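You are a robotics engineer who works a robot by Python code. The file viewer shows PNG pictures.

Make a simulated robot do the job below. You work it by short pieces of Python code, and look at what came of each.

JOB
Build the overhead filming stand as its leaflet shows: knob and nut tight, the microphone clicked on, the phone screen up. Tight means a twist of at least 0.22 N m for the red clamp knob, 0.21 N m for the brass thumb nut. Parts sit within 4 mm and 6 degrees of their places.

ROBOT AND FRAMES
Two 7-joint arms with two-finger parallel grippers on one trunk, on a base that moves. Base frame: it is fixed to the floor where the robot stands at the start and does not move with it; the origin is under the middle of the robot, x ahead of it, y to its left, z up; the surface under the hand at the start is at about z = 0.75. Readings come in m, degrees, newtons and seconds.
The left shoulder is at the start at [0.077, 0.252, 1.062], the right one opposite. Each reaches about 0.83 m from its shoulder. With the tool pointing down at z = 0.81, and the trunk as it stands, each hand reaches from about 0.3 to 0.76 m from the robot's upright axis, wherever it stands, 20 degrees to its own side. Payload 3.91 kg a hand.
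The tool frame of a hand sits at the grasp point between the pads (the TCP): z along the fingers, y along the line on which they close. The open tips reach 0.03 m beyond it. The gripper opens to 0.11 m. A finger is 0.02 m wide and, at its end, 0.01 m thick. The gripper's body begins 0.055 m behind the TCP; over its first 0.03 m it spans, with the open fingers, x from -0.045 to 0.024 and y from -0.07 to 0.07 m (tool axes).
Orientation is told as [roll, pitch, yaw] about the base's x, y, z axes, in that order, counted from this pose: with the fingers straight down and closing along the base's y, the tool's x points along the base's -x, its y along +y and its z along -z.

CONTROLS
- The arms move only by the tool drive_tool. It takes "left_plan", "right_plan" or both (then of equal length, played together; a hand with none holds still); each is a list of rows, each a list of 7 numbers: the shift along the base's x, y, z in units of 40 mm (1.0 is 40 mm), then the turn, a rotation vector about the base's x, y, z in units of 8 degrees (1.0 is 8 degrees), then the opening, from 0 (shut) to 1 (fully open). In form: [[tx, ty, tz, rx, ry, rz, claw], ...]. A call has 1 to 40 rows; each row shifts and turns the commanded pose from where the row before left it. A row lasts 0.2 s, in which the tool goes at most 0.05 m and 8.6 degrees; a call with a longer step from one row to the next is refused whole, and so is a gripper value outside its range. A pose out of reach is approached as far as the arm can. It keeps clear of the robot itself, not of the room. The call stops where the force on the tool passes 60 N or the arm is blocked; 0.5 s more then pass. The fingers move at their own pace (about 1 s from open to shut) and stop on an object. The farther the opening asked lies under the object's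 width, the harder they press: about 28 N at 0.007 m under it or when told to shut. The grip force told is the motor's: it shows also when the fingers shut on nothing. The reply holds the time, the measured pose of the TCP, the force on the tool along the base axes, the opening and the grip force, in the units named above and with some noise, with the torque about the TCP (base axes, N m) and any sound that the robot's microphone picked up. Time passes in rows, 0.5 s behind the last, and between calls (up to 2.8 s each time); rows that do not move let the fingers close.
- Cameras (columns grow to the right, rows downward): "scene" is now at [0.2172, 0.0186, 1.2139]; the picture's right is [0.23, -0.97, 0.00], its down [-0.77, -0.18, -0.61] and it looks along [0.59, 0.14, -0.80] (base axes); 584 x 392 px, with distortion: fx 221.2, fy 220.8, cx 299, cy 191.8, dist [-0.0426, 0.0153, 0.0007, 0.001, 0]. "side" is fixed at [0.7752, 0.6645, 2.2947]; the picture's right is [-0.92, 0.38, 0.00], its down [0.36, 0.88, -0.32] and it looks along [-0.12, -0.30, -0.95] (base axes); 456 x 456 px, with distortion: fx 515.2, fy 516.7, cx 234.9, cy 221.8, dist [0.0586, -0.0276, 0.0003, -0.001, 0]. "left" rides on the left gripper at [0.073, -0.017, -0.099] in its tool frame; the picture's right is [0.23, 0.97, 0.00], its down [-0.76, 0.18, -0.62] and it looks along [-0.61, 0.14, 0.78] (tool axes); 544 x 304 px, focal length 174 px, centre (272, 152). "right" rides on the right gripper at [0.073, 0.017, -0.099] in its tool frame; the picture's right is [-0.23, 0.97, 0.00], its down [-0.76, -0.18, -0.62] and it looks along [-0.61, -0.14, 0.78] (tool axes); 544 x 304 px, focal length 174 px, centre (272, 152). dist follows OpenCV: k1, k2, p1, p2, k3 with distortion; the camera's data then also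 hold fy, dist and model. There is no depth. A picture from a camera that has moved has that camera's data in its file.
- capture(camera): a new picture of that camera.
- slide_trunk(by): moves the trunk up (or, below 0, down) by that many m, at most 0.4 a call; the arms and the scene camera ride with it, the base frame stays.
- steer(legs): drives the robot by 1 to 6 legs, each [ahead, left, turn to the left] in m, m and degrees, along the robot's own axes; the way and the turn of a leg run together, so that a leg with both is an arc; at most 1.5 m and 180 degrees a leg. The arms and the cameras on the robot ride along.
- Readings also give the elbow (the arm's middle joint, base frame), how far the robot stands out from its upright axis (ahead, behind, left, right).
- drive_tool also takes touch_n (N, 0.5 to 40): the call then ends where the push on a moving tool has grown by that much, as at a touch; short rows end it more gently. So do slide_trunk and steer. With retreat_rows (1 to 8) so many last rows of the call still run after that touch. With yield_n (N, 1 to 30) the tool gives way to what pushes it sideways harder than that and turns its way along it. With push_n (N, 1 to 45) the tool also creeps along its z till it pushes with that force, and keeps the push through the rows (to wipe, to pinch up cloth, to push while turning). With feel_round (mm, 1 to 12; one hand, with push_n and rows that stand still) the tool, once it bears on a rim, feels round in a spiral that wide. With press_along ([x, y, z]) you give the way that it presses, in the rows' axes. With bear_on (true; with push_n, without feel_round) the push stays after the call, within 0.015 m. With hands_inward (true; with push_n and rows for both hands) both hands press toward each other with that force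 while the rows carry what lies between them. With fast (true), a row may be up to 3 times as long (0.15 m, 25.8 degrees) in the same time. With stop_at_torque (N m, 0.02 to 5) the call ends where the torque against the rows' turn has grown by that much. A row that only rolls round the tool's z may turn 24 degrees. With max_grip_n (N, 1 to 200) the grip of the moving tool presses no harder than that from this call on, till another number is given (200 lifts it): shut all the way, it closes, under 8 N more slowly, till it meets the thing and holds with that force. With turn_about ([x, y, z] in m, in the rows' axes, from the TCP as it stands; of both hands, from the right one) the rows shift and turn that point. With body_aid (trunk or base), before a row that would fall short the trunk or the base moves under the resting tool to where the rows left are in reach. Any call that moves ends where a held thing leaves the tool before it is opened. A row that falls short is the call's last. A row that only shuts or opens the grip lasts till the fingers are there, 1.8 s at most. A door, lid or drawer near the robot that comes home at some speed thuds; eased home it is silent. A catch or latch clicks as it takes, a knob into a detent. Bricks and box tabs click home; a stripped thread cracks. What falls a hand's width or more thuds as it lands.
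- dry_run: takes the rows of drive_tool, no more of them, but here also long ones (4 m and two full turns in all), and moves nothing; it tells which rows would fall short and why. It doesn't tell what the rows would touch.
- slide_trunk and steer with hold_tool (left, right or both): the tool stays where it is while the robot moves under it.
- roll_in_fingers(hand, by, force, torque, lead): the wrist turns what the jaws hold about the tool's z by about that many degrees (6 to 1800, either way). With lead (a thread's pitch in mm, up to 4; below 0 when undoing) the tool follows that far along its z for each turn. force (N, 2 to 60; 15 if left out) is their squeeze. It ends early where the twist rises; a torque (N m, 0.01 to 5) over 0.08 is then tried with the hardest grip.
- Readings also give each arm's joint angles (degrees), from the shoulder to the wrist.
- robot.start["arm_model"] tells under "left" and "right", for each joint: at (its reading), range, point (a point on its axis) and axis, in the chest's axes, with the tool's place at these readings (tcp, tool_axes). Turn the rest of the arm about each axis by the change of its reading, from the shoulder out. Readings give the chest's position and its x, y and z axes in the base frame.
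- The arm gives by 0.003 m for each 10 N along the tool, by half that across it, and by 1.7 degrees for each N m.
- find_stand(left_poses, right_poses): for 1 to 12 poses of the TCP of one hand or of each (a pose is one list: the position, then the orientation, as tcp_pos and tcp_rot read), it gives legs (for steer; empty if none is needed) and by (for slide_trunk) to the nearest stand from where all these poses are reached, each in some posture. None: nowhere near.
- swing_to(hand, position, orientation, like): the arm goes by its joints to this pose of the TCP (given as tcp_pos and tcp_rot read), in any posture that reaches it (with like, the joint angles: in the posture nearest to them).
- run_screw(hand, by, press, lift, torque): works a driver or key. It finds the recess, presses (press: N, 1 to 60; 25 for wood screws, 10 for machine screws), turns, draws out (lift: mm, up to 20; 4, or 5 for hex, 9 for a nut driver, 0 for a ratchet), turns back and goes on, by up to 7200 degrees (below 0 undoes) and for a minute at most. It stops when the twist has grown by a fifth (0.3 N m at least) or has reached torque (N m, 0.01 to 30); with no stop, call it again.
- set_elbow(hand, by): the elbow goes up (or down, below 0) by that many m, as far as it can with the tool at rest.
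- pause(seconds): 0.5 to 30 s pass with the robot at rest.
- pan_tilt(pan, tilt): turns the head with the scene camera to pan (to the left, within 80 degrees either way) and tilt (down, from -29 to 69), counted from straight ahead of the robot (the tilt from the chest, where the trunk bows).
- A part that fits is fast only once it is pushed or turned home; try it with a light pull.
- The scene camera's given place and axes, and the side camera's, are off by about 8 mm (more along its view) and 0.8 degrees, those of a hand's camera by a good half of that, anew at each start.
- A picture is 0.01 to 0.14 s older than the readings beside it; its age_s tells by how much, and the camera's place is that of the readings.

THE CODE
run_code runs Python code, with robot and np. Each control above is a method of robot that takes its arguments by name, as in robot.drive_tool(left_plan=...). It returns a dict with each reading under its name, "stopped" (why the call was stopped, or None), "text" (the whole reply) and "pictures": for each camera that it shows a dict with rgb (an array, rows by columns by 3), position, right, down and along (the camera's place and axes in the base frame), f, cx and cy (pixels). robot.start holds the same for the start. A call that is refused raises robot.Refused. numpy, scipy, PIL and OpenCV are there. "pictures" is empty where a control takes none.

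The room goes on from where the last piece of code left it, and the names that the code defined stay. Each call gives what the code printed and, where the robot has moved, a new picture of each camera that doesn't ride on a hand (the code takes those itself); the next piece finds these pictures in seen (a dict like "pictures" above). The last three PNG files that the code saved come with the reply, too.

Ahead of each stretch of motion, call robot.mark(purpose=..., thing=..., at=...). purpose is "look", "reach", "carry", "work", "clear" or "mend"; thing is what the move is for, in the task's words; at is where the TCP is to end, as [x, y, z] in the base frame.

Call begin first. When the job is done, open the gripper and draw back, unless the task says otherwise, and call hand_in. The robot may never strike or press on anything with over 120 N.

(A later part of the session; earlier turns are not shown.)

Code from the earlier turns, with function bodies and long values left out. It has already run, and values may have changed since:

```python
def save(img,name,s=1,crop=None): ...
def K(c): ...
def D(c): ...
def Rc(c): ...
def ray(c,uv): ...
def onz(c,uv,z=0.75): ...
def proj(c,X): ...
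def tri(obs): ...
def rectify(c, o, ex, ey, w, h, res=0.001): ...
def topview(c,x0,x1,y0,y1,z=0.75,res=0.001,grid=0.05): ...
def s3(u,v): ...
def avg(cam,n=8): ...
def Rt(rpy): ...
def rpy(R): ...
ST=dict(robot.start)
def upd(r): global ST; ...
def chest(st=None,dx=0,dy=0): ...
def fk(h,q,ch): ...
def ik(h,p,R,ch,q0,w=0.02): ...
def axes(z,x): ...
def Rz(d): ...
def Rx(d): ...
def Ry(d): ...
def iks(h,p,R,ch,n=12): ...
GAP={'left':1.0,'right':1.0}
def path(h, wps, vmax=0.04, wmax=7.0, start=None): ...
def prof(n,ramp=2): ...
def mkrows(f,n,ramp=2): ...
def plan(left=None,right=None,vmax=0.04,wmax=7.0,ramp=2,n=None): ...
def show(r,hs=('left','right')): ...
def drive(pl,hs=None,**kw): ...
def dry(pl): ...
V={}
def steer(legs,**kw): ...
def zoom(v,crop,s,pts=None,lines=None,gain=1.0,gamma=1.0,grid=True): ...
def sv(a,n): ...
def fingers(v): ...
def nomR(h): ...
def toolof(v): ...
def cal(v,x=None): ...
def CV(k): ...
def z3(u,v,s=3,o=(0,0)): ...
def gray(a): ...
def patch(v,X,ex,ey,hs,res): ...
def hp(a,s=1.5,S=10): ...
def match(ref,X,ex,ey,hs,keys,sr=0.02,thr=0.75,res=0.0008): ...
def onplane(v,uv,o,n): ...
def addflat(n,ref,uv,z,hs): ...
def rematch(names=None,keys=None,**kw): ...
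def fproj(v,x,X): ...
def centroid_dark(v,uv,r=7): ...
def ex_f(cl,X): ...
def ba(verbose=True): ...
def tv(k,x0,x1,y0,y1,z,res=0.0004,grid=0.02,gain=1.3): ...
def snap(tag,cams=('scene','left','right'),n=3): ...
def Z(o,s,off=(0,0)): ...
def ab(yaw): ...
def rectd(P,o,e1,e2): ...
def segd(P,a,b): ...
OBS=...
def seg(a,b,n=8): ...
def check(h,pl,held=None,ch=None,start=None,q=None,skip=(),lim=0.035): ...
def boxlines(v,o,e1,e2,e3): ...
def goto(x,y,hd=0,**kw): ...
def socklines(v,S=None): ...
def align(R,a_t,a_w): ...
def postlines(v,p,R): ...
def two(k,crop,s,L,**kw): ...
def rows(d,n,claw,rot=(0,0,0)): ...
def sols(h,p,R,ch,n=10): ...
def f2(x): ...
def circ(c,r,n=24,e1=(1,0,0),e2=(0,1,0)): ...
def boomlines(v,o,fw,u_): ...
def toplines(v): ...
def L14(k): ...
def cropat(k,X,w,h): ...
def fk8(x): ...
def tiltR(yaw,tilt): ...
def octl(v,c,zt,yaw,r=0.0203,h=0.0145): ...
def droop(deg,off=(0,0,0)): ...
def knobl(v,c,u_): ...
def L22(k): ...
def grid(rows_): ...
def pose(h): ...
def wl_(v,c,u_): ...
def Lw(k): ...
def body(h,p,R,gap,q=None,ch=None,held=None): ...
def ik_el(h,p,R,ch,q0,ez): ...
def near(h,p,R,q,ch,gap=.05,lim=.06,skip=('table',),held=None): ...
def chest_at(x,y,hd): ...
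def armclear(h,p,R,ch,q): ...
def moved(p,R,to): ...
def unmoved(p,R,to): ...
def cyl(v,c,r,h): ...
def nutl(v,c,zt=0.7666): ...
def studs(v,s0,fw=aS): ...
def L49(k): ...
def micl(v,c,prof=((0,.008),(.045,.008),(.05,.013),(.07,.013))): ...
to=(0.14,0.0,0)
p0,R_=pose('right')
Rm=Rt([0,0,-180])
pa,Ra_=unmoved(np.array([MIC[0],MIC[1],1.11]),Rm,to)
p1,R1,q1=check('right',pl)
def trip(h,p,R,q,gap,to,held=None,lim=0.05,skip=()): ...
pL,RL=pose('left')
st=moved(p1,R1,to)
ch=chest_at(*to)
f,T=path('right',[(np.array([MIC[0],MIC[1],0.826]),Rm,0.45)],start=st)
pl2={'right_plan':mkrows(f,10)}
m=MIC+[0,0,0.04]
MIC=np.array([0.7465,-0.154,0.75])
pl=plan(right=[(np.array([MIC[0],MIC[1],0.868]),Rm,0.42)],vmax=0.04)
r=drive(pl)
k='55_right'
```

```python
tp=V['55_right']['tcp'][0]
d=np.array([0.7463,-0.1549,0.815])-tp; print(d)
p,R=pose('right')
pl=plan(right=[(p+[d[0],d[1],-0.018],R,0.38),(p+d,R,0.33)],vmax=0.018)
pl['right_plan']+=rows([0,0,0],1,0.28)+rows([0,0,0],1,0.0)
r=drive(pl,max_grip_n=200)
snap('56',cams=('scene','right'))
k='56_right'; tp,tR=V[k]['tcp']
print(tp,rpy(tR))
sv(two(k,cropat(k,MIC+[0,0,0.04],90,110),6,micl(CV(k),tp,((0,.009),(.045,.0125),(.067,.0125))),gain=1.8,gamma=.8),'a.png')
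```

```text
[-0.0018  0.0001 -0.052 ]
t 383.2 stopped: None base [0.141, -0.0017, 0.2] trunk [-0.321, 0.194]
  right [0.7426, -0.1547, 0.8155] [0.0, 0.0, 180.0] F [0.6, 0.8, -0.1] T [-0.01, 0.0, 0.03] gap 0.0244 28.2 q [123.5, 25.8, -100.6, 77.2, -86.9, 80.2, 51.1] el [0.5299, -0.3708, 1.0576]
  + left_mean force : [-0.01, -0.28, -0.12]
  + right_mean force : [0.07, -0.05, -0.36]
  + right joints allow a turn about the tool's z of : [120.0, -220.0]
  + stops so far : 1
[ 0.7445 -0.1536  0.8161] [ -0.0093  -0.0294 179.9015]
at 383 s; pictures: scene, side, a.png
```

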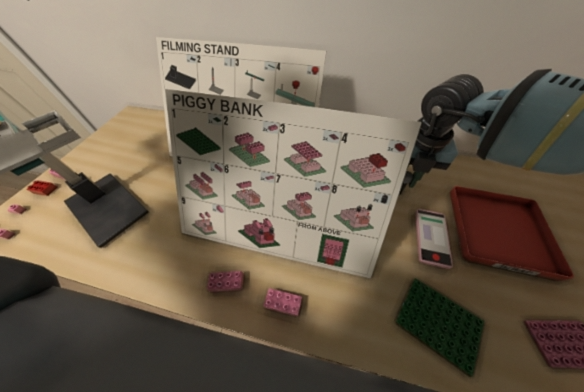

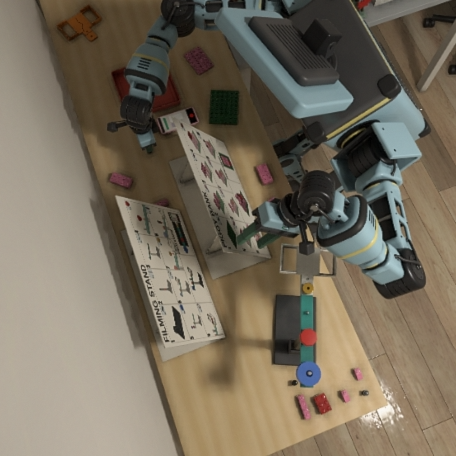

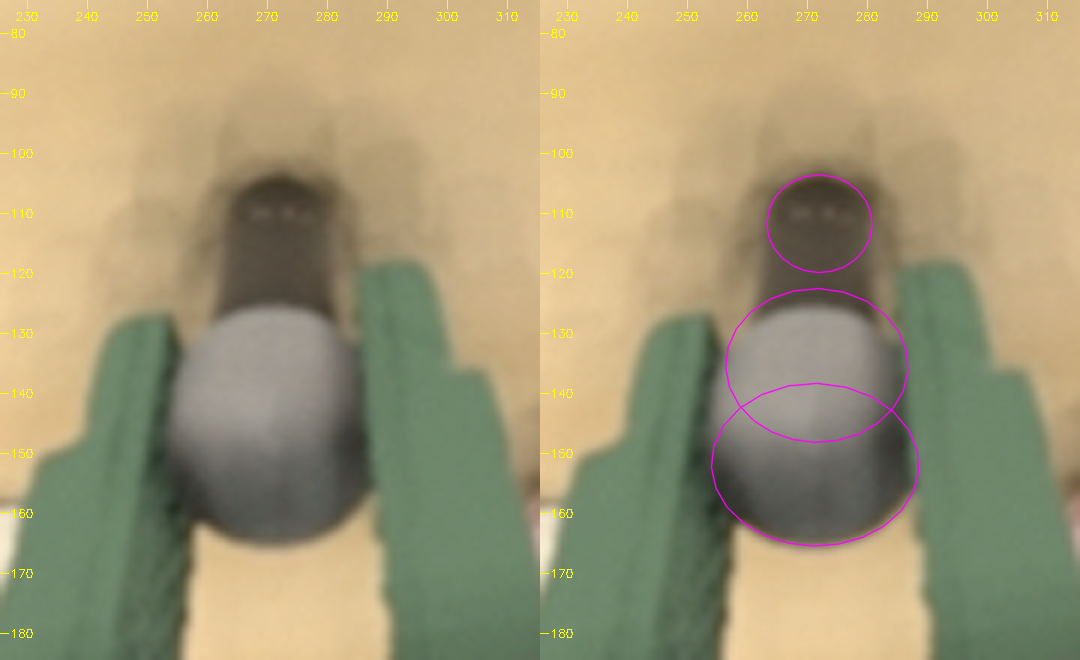

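```python
MSTUD=np.array([0.5358,0.5496,1.016])
heldM=(seg([0,0,0],[0,0,0.058],5),0.010)
for to in [(0.06,0.45,0),(0.06,0.49,0),(0.04,0.47,0)]:
    pa,Ra_=unmoved(np.array([MSTUD[0],MSTUD[1],1.135]),Rt([0,0,-180]),to)
    p,R=pose('right')
    pl=plan(right=[(p+[0,-0.002,0.12],None,0),(np.array([0.735,-0.16,1.06]),None,0),(np.array([0.70,-0.10,1.13]),None,0),(pa,Ra_,0)],vmax=0.04)
    print(to,pa)
    p1,R1,q1=check('right',pl,held=heldM,skip=('mic',),lim=0.055); dry(pl)
    trip('right',p1,R1,q1,0.025,to,held=heldM,lim=0.06,skip=('mic',))
    st=moved(p1,R1,to); ch=chest_at(*to)
    f,T=path('right',[(np.array([MSTUD[0],MSTUD[1],1.082]),R1,0.3)],start=st)
    check('right',{'right_plan':mkrows(f,5)},ch=ch,start=st,q=q1,skip=('mic',),lim=0.04)
```

```text
(0.06, 0.45, 0) [0.6164 0.0996 1.135 ]
right ikerr 0.0 q end [154. -10. -86.  54. -63. 106.  70.] elbow [ 0.49 -0.16  1.23] near {('fing', 'table'): (0.046, 0), ('wrist', 'piggy'): (0.052, 0), ('fore', 'piggy'): (0.053, 0), ('held', 'table'): (0.011, 0), ('body', 'piggy'): (0.042, 4), ('held', 'piggy'): (0.044, 11)}
{'right_plan': 16} every row is in reach
right trip {('held', 'cradle'): (0.035, np.float64(0.71)), ('held', 'boom'): (0.043, np.float64(1.0)), ('held', 'knob'): (0.039, np.float64(1.0)), ('fing', 'knob'): (0.056, np.float64(1.0)), ('held', 'post'): (0.054, np.float64(1.0))}
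right ikerr 0.0 q end [150.  -7. -88.  64. -65. 100.  74.] elbow [0.43 0.27 1.21] near {('fing', 'knob'): (0.015, 4), ('fing', 'post'): (0.029, 4), ('fing', 'boom'): (0.026, 4)}
(0.06, 0.49, 0) [0.6166 0.0596 1.135 ]
right ikerr 0.0 q end [154.  -2. -86.  64. -63. 105.  71.] elbow [ 0.5  -0.21  1.23] near {('fing', 'table'): (0.045, 0), ('wrist', 'piggy'): (0.052, 0), ('fore', 'piggy'): (0.053, 0), ('held', 'table'): (0.01, 0), ('body', 'piggy'): (0.042, 4), ('held', 'piggy'): (0.045, 12)}
{'right_plan': 16} every row is in reach
right trip {('held', 'cradle'): (0.035, np.float64(0.75)), ('held', 'boom'): (0.043, np.float64(1.0)), ('held', 'knob'): (0.039, np.float64(1.0)), ('fing', 'knob'): (0.056, np.float64(1.0)), ('held', 'post'): (0.054, np.float64(1.0))}
right ikerr 0.0 q end [149.   0. -88.  73. -65. 100.  75.] elbow [0.43 0.27 1.21] near {('fing', 'knob'): (0.015, 4), ('fing', 'post'): (0.029, 4), ('fing', 'boom'): (0.026, 4)}
(0.04, 0.47, 0) [0.6365 0.0796 1.135 ]
right ikerr 0.0 q end [153.  -8. -86.  53. -64. 107.  66.] elbow [ 0.5  -0.18  1.22] near {('fing', 'table'): (0.046, 0), ('wrist', 'piggy'): (0.052, 0), ('fore', 'piggy'): (0.053, 0), ('held', 'table'): (0.011, 0), ('body', 'piggy'): (0.042, 4), ('held', 'piggy'): (0.044, 12)}
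{'right_plan': 16} every row is in reach
right trip {('held', 'piggy'): (0.051, np.float64(0.0)), ('held', 'cradle'): (0.035, np.float64(0.75)), ('held', 'boom'): (0.043, np.float64(1.0)), ('held', 'knob'): (0.039, np.float64(1.0)), ('fing', 'knob'): (0.056, np.float64(1.0)), ('held', 'post'): (0.054, np.float64(1.0))}
right ikerr 0.0 q end [149.  -5. -88.  63. -66. 101.  70.] elbow [0.41 0.28 1.2 ] near {('fing', 'knob'): (0.015, 4), ('fing', 'post'): (0.029, 4), ('fing', 'boom'): (0.026, 4)}
at 383 s; pictures: scene, side
```

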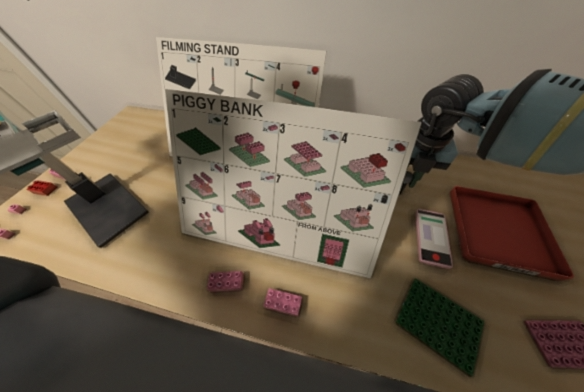

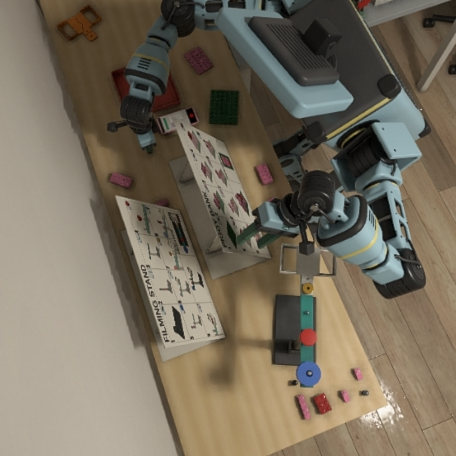

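```python
to=(0.06,0.46,0)
pa,Ra_=unmoved(np.array([MSTUD[0],MSTUD[1],1.135]),Rt([0,0,-180]),to)
p,R=pose('right')
pl=plan(right=[(p+[0,-0.002,0.12],None,0),(np.array([0.737,-0.16,1.07]),None,0),(np.array([0.705,-0.10,1.135]),None,0),(pa,Ra_,0)],vmax=0.04)
check('right',pl,held=heldM,skip=('mic',),lim=0.05)
robot.mark(purpose='carry',thing='microphone',at=[0.5358,0.5496,1.082])
r=drive(pl)
if not r['stopped'] and r['right_finger_gap']>0.02:
    r=goto(*to)
snap('57',cams=('scene','right'))
k='57_right'; tp,tR=V[k]['tcp']; print(tp,rpy(tR))
def michand(c,tp,tR,off=(0,0),zb=0.066):
    return [proj(c,circ(tp+tR@np.array([off[0],off[1],z]),r,e1=tR[:,0],e2=tR[:,1])) for z,r in((zb,.009),(zb-.047,.0127),(zb-.067,.0127))]
NUT=np.array([0.510,0.495,1.016])
ims=[two(k,cropat(k,tp+[0,0,-0.07],100,100),6,michand(CV(k),tp,tR)+cyl(CV(k),MSTUD,.004,.011)+cyl(CV(k),NUT+[0,0,.01],.014,.012),gain=1.2) for k in('57_right','57_scene')]
sv(np.vstack(ims),'a.png'); save(V['57_right'],'b.png',2)
```

```text
right ikerr 0.0 q end [154.  -8. -86.  57. -63. 106.  70.] elbow [ 0.49 -0.18  1.23] near {('fing', 'table'): (0.046, 0), ('held', 'table'): (0.011, 0), ('body', 'piggy'): (0.043, 4), ('held', 'piggy'): (0.046, 12)}
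t 386.9 stopped: None base [0.141, -0.0017, 0.2] trunk [-0.321, 0.194]
  right [0.6151, 0.0891, 1.1364] [0.1, -0.1, -179.6] F [-0.4, -0.4, -0.2] T [0.0, 0.01, -0.01] gap 0.0244 28.5 q [153.5, -7.9, -85.4, 57.8, -63.2, 105.8, 70.4] el [0.495, -0.1788, 1.2316]
  + right joints allow a turn about the tool's z of : [70.0, -190.0]
  + stops so far : 1
t 391.4 stopped: None base [0.0613, 0.4607, 0.3] trunk [-0.322, 0.192]
  left [0.522, 0.8312, 1.1899] [39.1, 9.7, -101.5] F [0.3, 0.7, -0.4] T [-0.02, -0.01, -0.01] gap 0.0491 0.1 q [155.1, 70.5, -73.6, 114.2, 91.5, -99.8, -61.5] el [0.2478, 1.0176, 1.1429]
  right [0.5377, 0.5504, 1.1361] [0.1, -0.1, -179.7] F [0.3, 0.4, -0.9] T [0.02, 0.02, 0.01] gap 0.0244 28.0 q [153.5, -7.9, -85.4, 57.9, -63.2, 105.8, 70.4] el [0.4162, 0.2844, 1.229]
  + stops so far : 1
[0.5388 0.55   1.1358] [   0.1229   -0.0974 -179.7333]
at 391 s; pictures: scene, side, a.png, b.png
```

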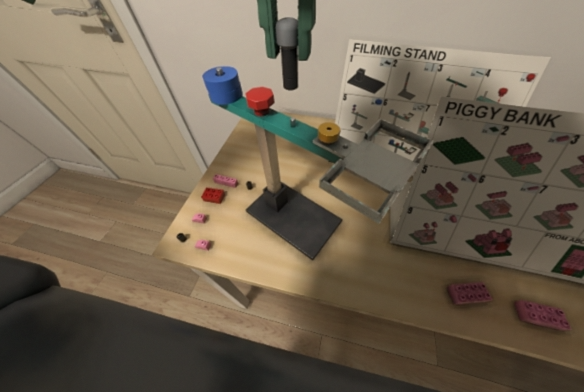

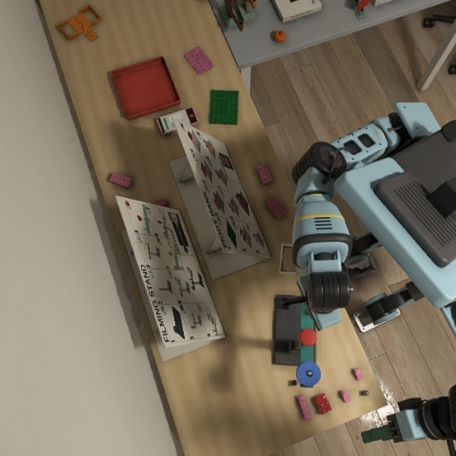

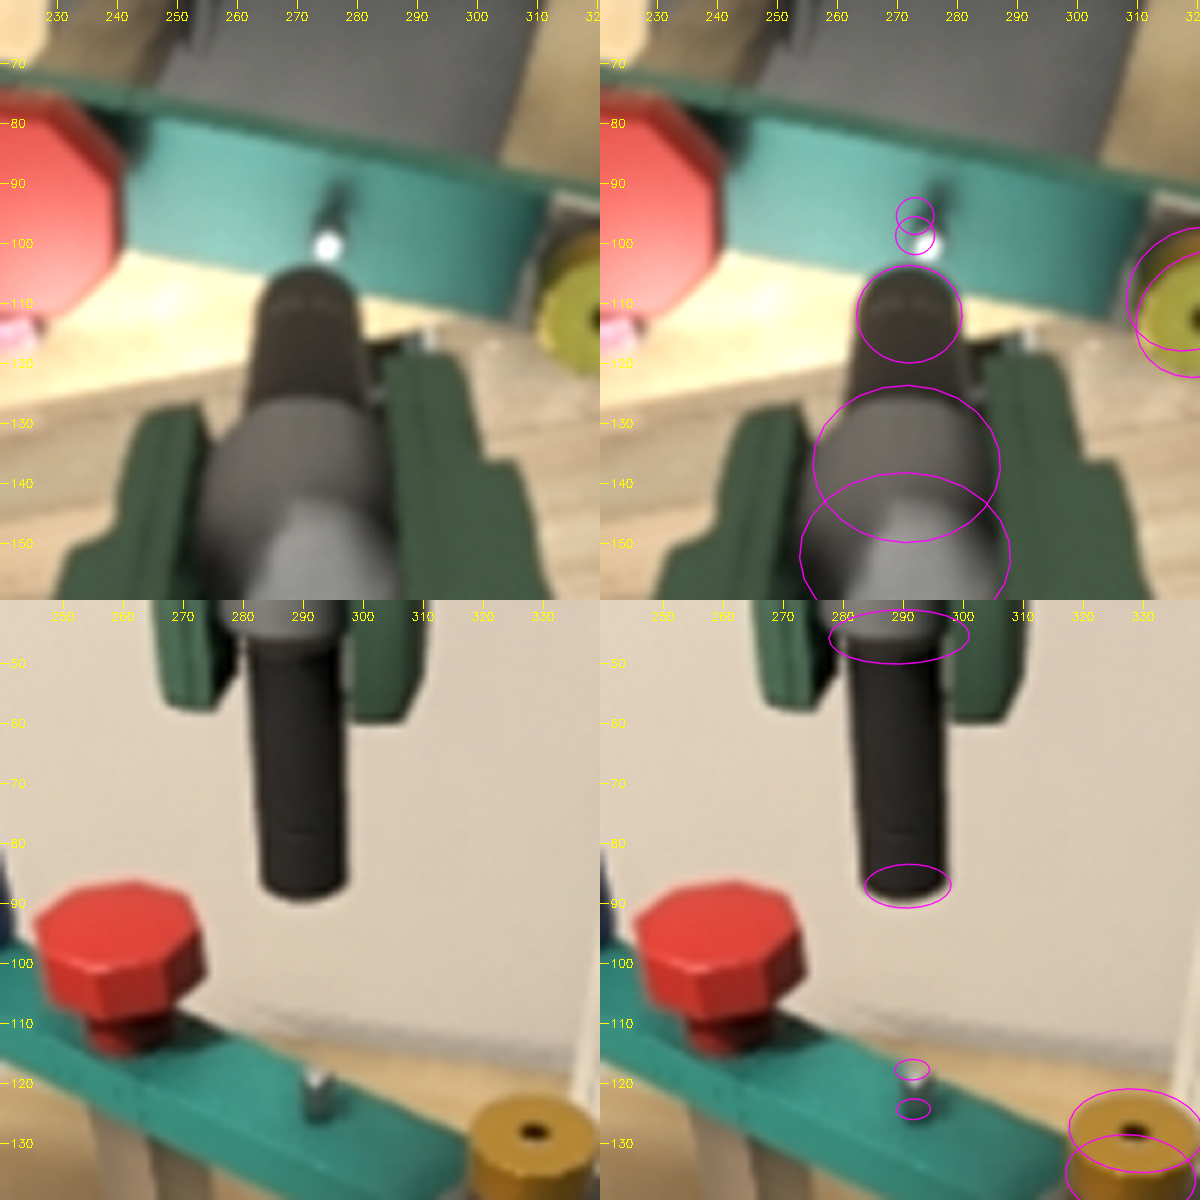

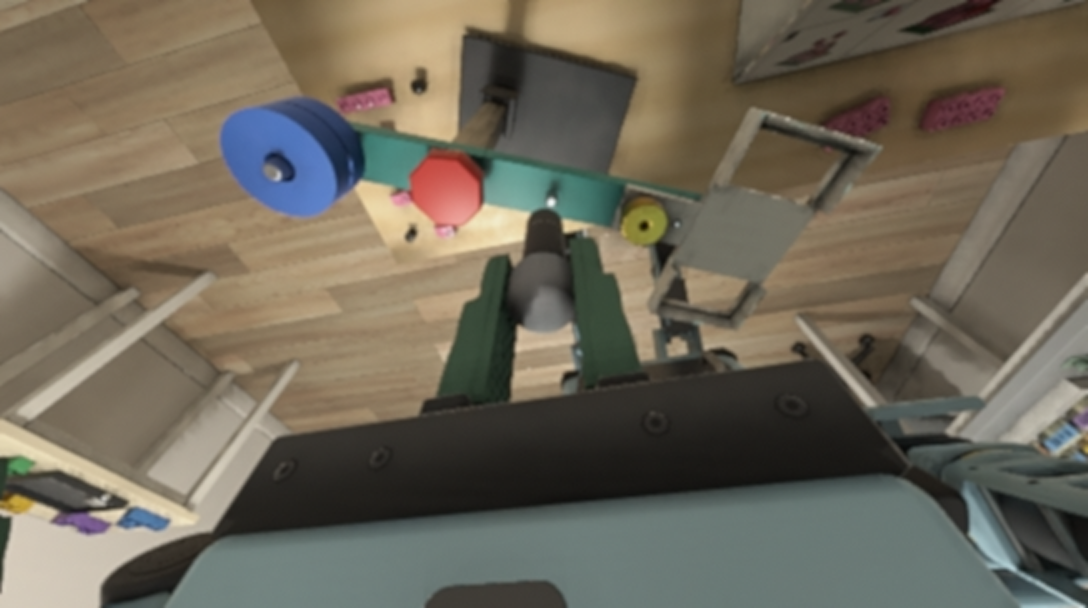

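```python
cr,cs=CV('57_right'),CV('57_scene')
S,e=tri([(cr,(275.1,100.5)),(cs,(292.3,118.6))]); print('stud top',S,e)
M,e=tri([(cr,(271.9,111.8)),(cs,(290.2,86.0))]); print('mic bottom',M,e)
print('shift',S-M)
for z in(1.025,1.027): print(z,onz(cr,(275.1,100.5),z)-onz(cr,(271.9,111.8),tp[2]-0.066),onz(cs,(292.3,118.6),z)-onz(cs,(290.2,86.0),tp[2]-0.066))
print('tool axis at .066',tp+tR[:,2]*.066)
```

```text
stud top [0.5333 0.5477 1.0276] [array([-0.1,  0.1]), array([0.1, 0. ])]
mic bottom [0.5394 0.5504 1.0707] [array([-0.4,  0.2]), array([0.4, 0.1])]
shift [-0.006  -0.0026 -0.0431]
1.025 [-0.0067 -0.0022 -0.0448] [-0.0043 -0.0025 -0.0448]
1.027 [-0.0059 -0.0024 -0.0428] [-0.007  -0.0032 -0.0428]
tool axis at .066 [0.5386 0.5499 1.0698]
at 391 s; pictures: none, as the robot has not moved
```

```python
p,R=pose('right')
d=np.array([-0.0059,-0.0025,-0.038])
pl=plan(right=[(p+d,Rt([0,0,rpy(R)[2]]),0)],vmax=0.015)
r=drive(pl)
snap('58',cams=('scene','right'))
k='58_right'; tp,tR=V[k]['tcp']; print(tp,rpy(tR))
ims=[two(k,cropat(k,tp+[0,0,-0.068],56,56),10,michand(CV(k),tp,tR)[:1]+cyl(CV(k),S-[0,0,.0105],.0035,.0105),gain=1.2) for k in('58_right','58_scene')]
sv(np.vstack(ims),'a.png')
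```

```text
t 392.6 stopped: None base [0.0613, 0.4606, 0.3] trunk [-0.322, 0.192]
  right [0.5318, 0.5485, 1.0977] [0.1, -0.1, -179.6] F [-0.2, 0.5, -0.4] T [0.03, 0.01, 0.02] gap 0.0244 28.0 q [150.3, -4.9, -86.7, 66.7, -64.3, 101.4, 74.6] el [0.4269, 0.2656, 1.2155]
  + right joints allow a turn about the tool's z of : [100.0, -250.0]
  + stops so far : 1
[0.5334 0.5489 1.0974] [   0.1835    0.0225 -179.6468]
at 393 s; pictures: scene, side, a.png
```

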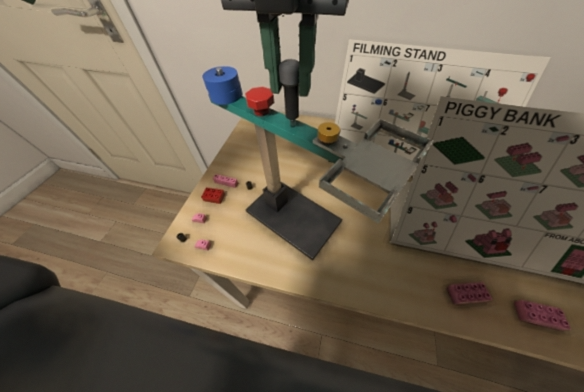

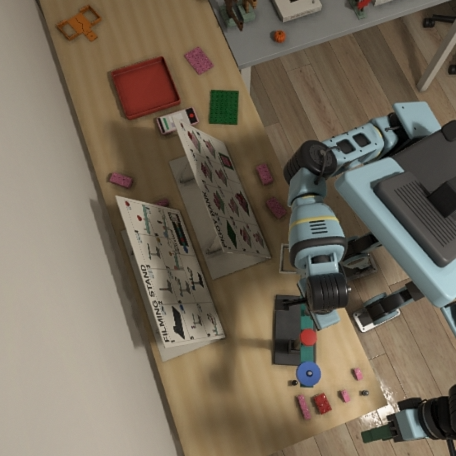

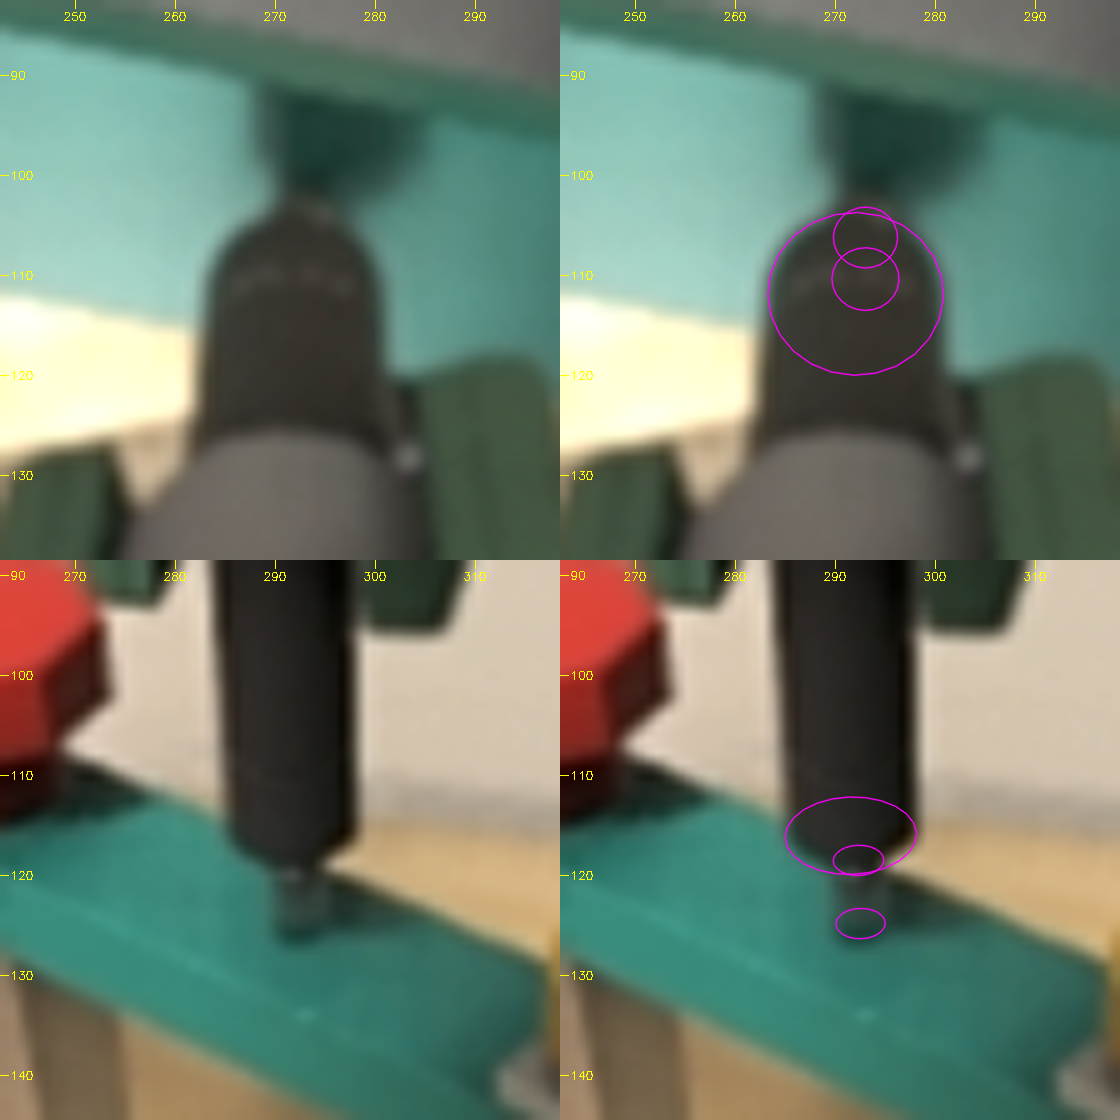

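```python
robot.mark(purpose='work',thing='microphone',at=[0.5335,0.548,1.082])
pl={'right_plan':rows([0.0003,-0.0007,-0.002],1,0)+rows([0,0,-0.016],8,0)}
r=drive(pl,touch_n=4)
print(r['text'][-600:])
snap('59',cams=('scene','right'))
k='59_right'; tp,tR=V[k]['tcp']; print(tp,rpy(tR))
ims=[two(k,cropat(k,tp+[0,0,-0.06],56,56),10,michand(CV(k),tp,tR)[:1]+cyl(CV(k),S-[0,0,.0105],.0035,.0105),gain=1.2) for k in('59_right','59_scene')]
sv(np.vstack(ims),'a.png')
```

```text
t 395.3 stopped: stopped in row 9 (right hand): the force on the tool changed by as much as was asked; the commanded pose now lies on the row's line, as far along as the tool got base [0.0613, 0.4606, 0.3] trunk [-0.322, 0.192]
  right [0.5319, 0.5483, 1.0809] [0.0, -0.1, -179.7] F [0.4, 1.8, -1.9] T [0.05, -0.02, 0.0] gap 0.0244 27.8 q [148.9, -4.0, -87.4, 69.4, -65.2, 99.6, 75.8] el [0.4344, 0.2625, 1.207]
  + right joints allow a turn about the tool's z of : [100.0, -250.0]
  + heard : snap
  + stops so far : 1
  + stopped in row 9 (right hand) : the force on the tool changed by as much as was asked; the commanded pose now lies on the row's line, as far along as the tool got
-65.2, 99.6, 75.8]
right_elbow: [0.4344, 0.2625, 1.207]
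right joints allow a turn about the tool's z of: [100.0, -250.0]
trunk travel left (down, up): [-0.322, 0.192]
robot x, y, heading: [0.0613, 0.4606, 0.3]
stands out: [0.571, 0.312, 0.628, 0.311]
chest position: [0.1207, 0.4604, 1.0707]
chest axes: [[0.8442, -0.0004, -0.536], [0.0004, 1.0, -0.0001], [0.536, -0.0001, 0.8442]]
head pan, tilt: [13.3, 52.8]
heard: snap
stops so far: 1
stopped in row 9 (right hand): the force on the tool changed by as much as was asked; the commanded pose now lies on the row's line, as far along as the tool got
[0.5321 0.5488 1.0812] [  -0.0269    0.0031 -179.6942]
at 395 s; pictures: scene, side, a.png
```

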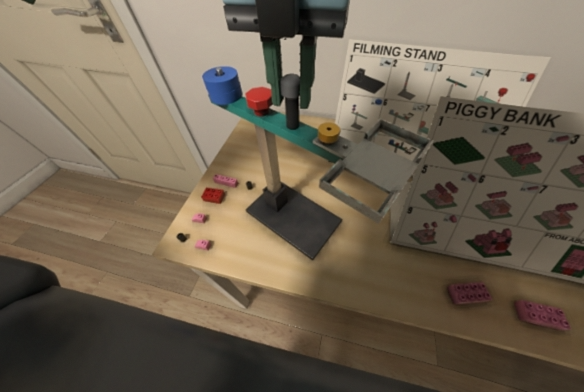

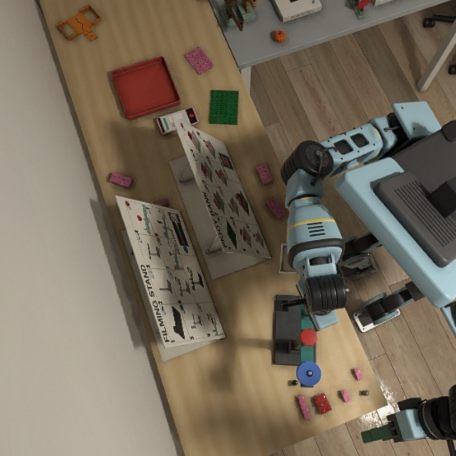

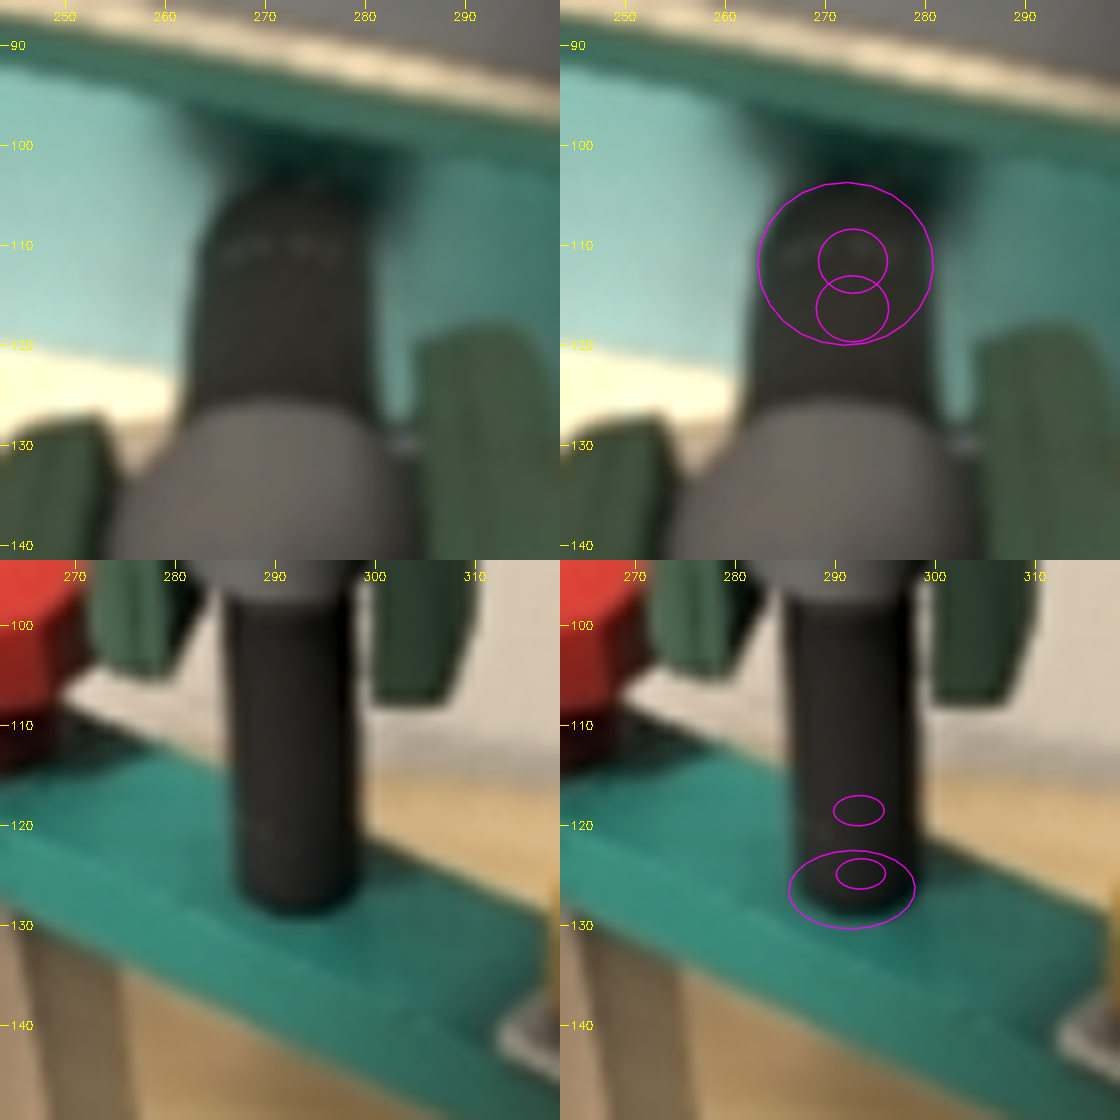

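```python
r=drive({'right_plan':rows([0,0,-0.0028],2,0)+rows([0,0,0],2,0)})
r=drive({'right_plan':rows([0,0,0.0034],3,0)+rows([0,0,0],3,0)})
snap('60',cams=('scene','right'))
k='60_scene'; cr_=cropat('59_scene',tp+[0,0,-0.05],110,80)
sv(np.hstack([zoom(V[k],cr_,6,gain=1.3) for k in('59_scene','60_scene')]),'a.png')
```

```text
t 396.2 stopped: None base [0.0613, 0.4606, 0.3] trunk [-0.322, 0.192]
  right [0.5316, 0.5482, 1.0808] [0.1, 0.0, -179.7] F [0.1, -1.5, 3.9] T [0.01, -0.04, 0.05] gap 0.0244 28.0 q [148.9, -4.1, -87.4, 69.4, -65.2, 99.6, 75.8] el [0.4344, 0.2625, 1.207]
  + left_mean force : [0.04, -0.02, -0.29]
  + right_mean force : [-0.16, -0.42, 4.08]
  + right joints allow a turn about the tool's z of : [100.0, -250.0]
  + stops so far : 1
t 397.5 stopped: None base [0.0613, 0.4606, 0.3] trunk [-0.322, 0.192]
  right [0.5321, 0.5485, 1.0809] [0.1, -0.1, -179.7] F [0.0, -0.3, 0.0] T [0.0, 0.0, -0.03] gap 0.0244 27.9 q [148.9, -4.1, -87.4, 69.2, -65.2, 99.6, 75.7] el [0.4344, 0.2625, 1.207]
  + left_mean force : [-0.02, 0.24, 0.09]
  + right_mean force : [-0.19, 0.17, 0.22]
  + right joints allow a turn about the tool's z of : [100.0, -250.0]
  + stops so far : 1
at 398 s; pictures: scene, side, a.png
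```

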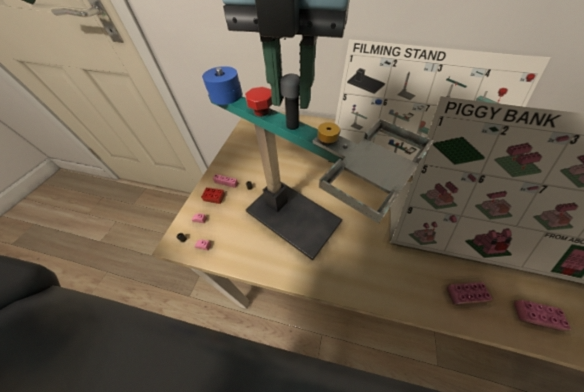

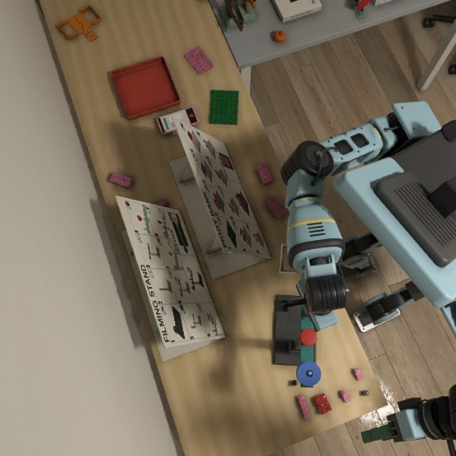

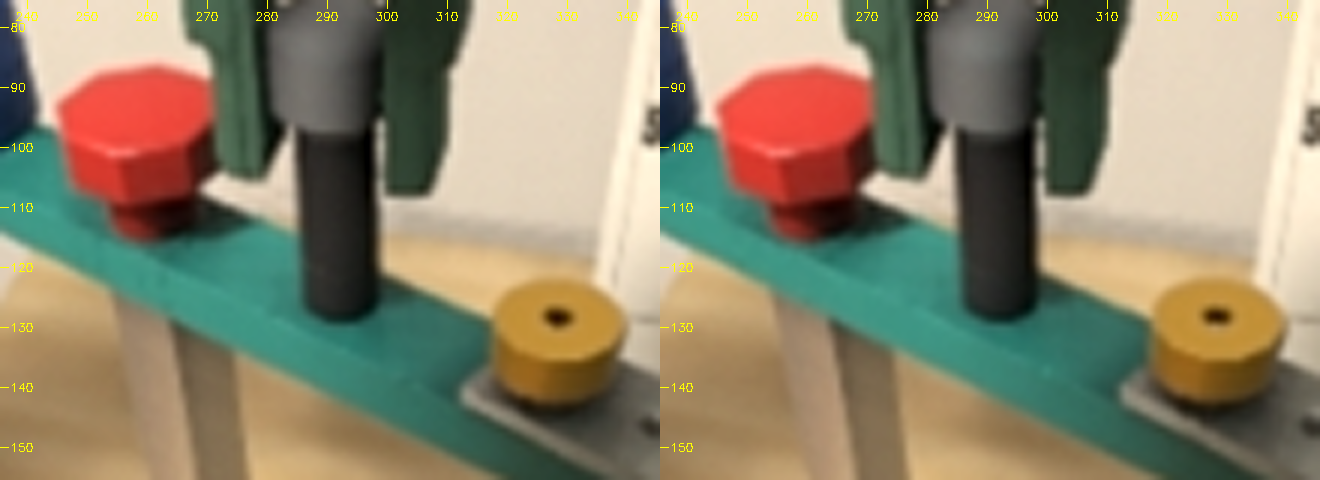

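```python
r=drive({'right_plan':rows([0,0,0.0023],2,0)+rows([0,0,0],3,0)})
snap('61',cams=('scene','right'))
print(V['60_right']['tcp'][0],V['61_right']['tcp'][0])
sv(np.hstack([zoom(V[k],cr_,6,gain=1.3) for k in('60_scene','61_scene')]),'a.png')
```

```text
t 398.9 stopped: None base [0.0612, 0.4606, 0.3] trunk [-0.322, 0.192]
  right [0.5304, 0.5474, 1.0848] [0.1, 0.0, -179.7] F [0.1, 0.3, -0.9] T [-0.02, -0.01, 0.01] gap 0.0244 27.7 q [149.2, -4.1, -87.2, 69.0, -65.0, 99.9, 75.6] el [0.4322, 0.2628, 1.2095]
  + left_mean force : [-0.2, -0.15, 0.3]
  + right_mean force : [0.7, 0.62, -3.57]
  + right joints allow a turn about the tool's z of : [100.0, -250.0]
  + heard : pop
  + stops so far : 1
[0.5322 0.5489 1.0812] [0.5317 0.5488 1.0855]
at 399 s; pictures: scene, side, a.png
```

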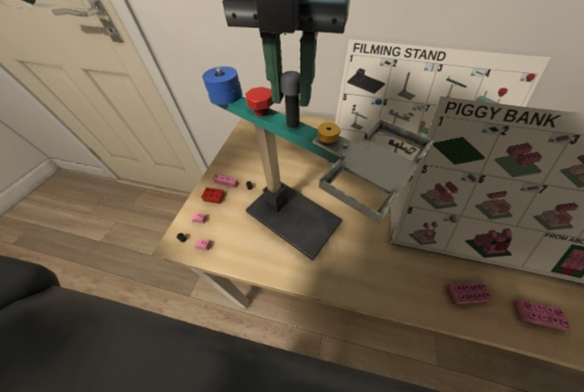

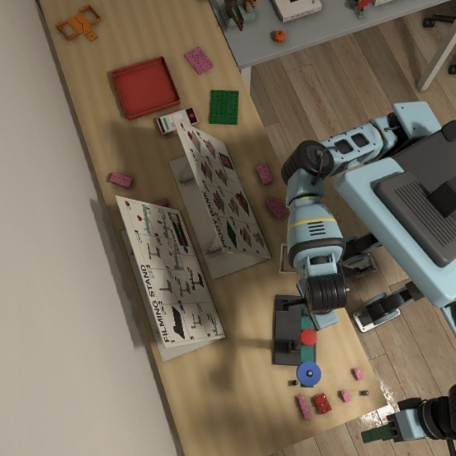

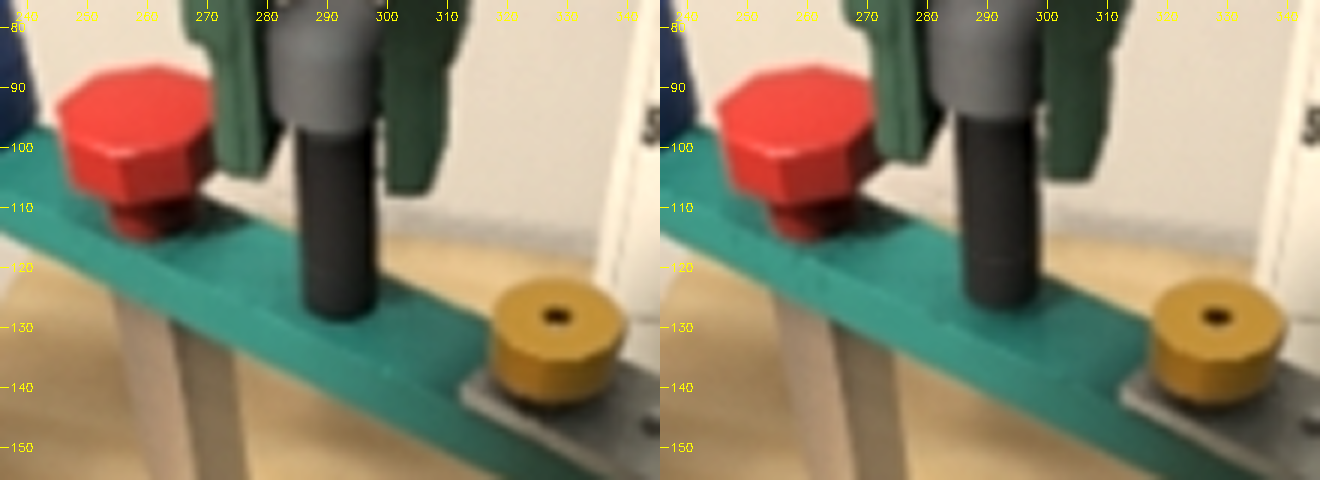

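```python
robot.mark(purpose='work',thing='microphone',at=[0.532,0.548,1.081])
pl={'right_plan':rows([0,0,0.0105],2,0)+rows([0.0003,0,-0.006],2,0)+rows([0,0,-0.018],10,0)}
r=drive(pl,touch_n=11)
snap('62',cams=('scene','right'))
print(V['62_right']['tcp'][0])
sv(np.hstack([zoom(V[k],cr_,6,gain=1.3) for k in('60_scene','62_scene')]),'a.png')
```

```text
t 401.9 stopped: stopped in row 13 (right hand): the force on the tool changed by as much as was asked; the commanded pose now lies on the row's line, as far along as the tool got base [0.0613, 0.4606, 0.3] trunk [-0.322, 0.192]
  right [0.5312, 0.5468, 1.0802] [0.0, -0.1, -179.6] F [-0.1, 1.0, 1.9] T [0.08, 0.01, -0.01] gap 0.0244 28.1 q [148.7, -3.9, -87.3, 69.3, -65.3, 99.7, 75.6] el [0.4316, 0.2625, 1.2085]
  + right joints allow a turn about the tool's z of : [100.0, -250.0]
  + heard : snap
  + stops so far : 1
  + stopped in row 13 (right hand) : the force on the tool changed by as much as was asked; the commanded pose now lies on the row's line, as far along as the tool got
[0.5323 0.5477 1.0809]
at 402 s; pictures: scene, side, a.png
```

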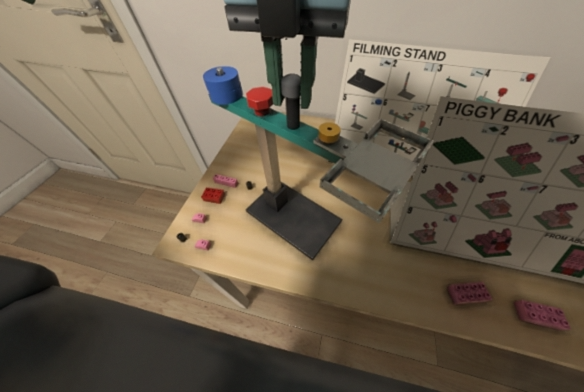

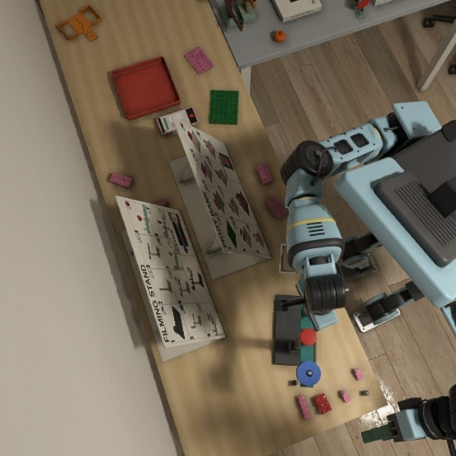

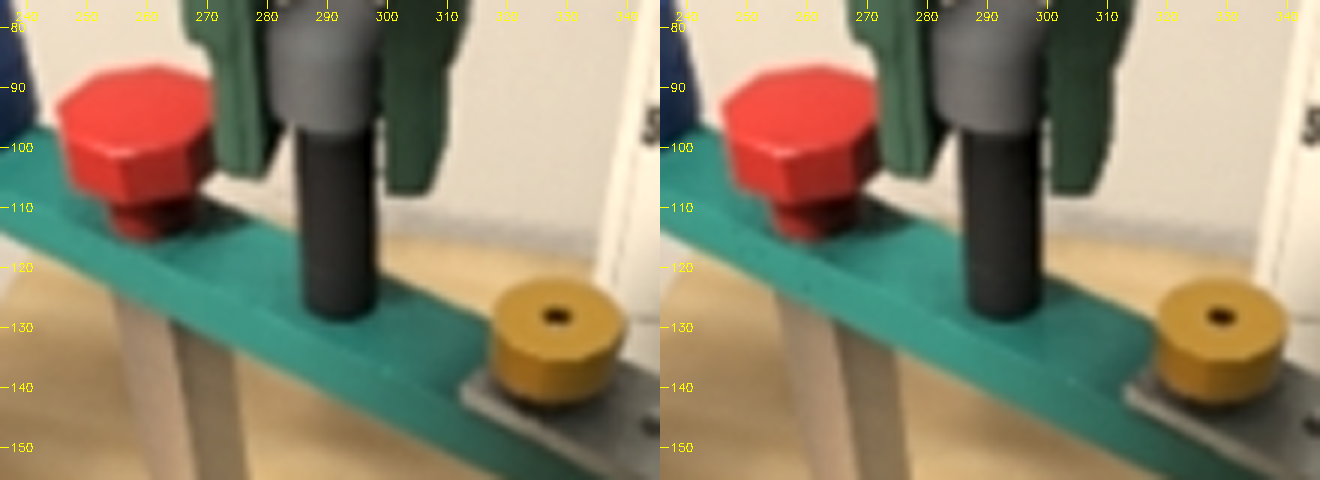

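```python
r=drive({'right_plan':rows([0,0,0.0015],2,0)+rows([0,0,0],3,0)})
snap('63',cams=('scene','right'))
print(V['63_right']['tcp'][0])
sv(np.hstack([zoom(V[k],cr_,6,gain=1.3) for k in('62_scene','63_scene')]),'a.png')
```

```text
t 403.0 stopped: None base [0.0613, 0.4606, 0.3] trunk [-0.322, 0.192]
  right [0.5311, 0.5482, 1.0814] [0.1, -0.2, -179.6] F [0.0, 0.5, -2.5] T [0.03, 0.01, 0.01] gap 0.0244 27.7 q [148.8, -4.1, -87.3, 69.0, -65.3, 99.8, 75.6] el [0.4335, 0.2645, 1.2065]
  + left_mean force : [-0.01, -0.09, 0.43]
  + right_mean force : [0.08, 0.74, -2.42]
  + right joints allow a turn about the tool's z of : [100.0, -250.0]
  + stops so far : 1
[0.5331 0.5489 1.081 ]
at 403 s; pictures: scene, side, a.png
```

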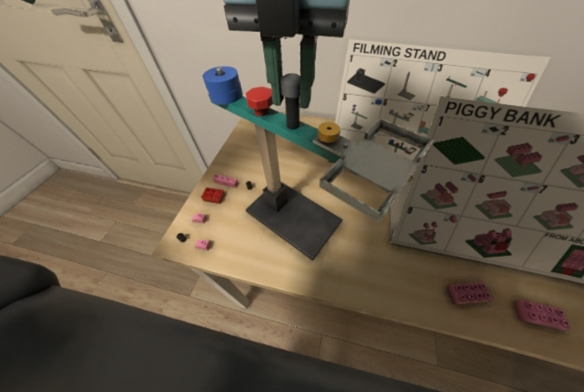

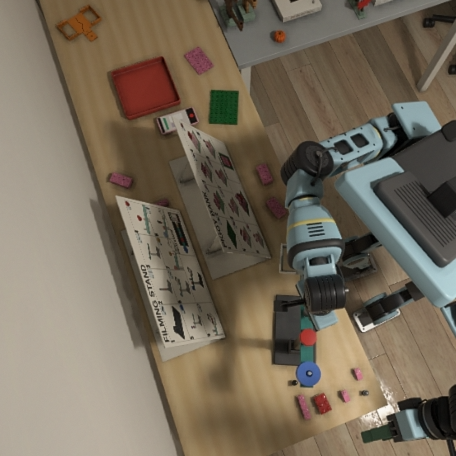

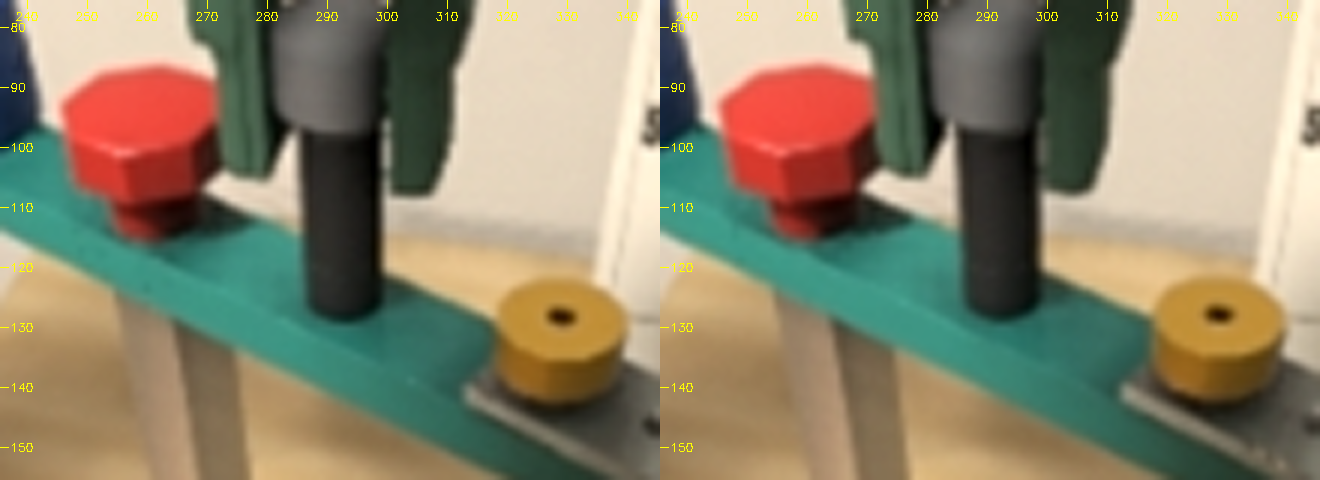

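```python
robot.mark(purpose='clear',thing='microphone',at=[0.532,0.548,1.135])
r=drive({'right_plan':rows([0,0,-0.0013],1,0)+rows([0,0,0],1,0.34)})
MT=np.array([0.5325,0.5485])
OBS['mic']=lambda P:np.linalg.norm(np.c_[np.maximum(np.linalg.norm(P[:,:2]-MT,axis=1)-0.013,0),np.maximum(np.abs(P[:,2]-1.05)-0.034,0)],axis=1)
PH=np.array([0.6215,-0.2175,0.75]); to=(0.10,0.0,0)
Rp=Rt([0,0,178.8])
pa,Ra_=unmoved(np.array([PH[0],PH[1],1.115]),Rp,to); print(pa)
p,R=pose('right')
pl=plan(right=[(p+[0,0,0.045],R,0.36),(p+[0.006,-0.04,0.062],R,0.45),(pa,Ra_,0.74)],vmax=0.035)
p1,R1,q1=check('right',pl); dry(pl)
trip('right',p1,R1,q1,0.08,to,lim=0.07)
pL,RL=pose('left'); trip('left',pL,RL,np.array(ST['left_joint angles']),0.05,to,lim=0.09)
st=moved(p1,R1,to); ch=chest_at(*to)
f,T=path('right',[(np.array([PH[0],PH[1],0.785]),Rp,0.74)],start=st)
check('right',{'right_plan':mkrows(f,10)},ch=ch,start=st,q=q1,lim=0.06)
```

```text
t 403.7 stopped: None base [0.0613, 0.4606, 0.3] trunk [-0.322, 0.192]
  right [0.5312, 0.5481, 1.0817] [0.1, -0.2, -179.7] F [0.0, 0.4, 0.1] T [0.01, -0.01, 0.0] gap 0.0373 0.1 q [148.8, -4.1, -87.3, 69.0, -65.3, 99.8, 75.5] el [0.4335, 0.2645, 1.2065]
  + right joints allow a turn about the tool's z of : [100.0, -250.0]
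  + stops so far : 1
[0.5839 0.2458 1.115 ]
right ikerr 0.0 q end [149.  37. -87.  86. -69. 110.  54.] elbow [0.39 0.03 1.19] near {('fing', 'mic'): (0.003, 0), ('fing', 'knob'): (0.023, 0)}
{'right_plan': 13} every row is in reach
right trip {}
left trip {('fing', 'mic'): (0.06, np.float64(0.62))}
right ikerr 0.0 q end [ 120.   42. -101.  100.  -94.   78.   60.] elbow [ 0.44 -0.46  1.04] near {('fing', 'table'): (0.002, 9)}
at 404 s; pictures: scene, side
```

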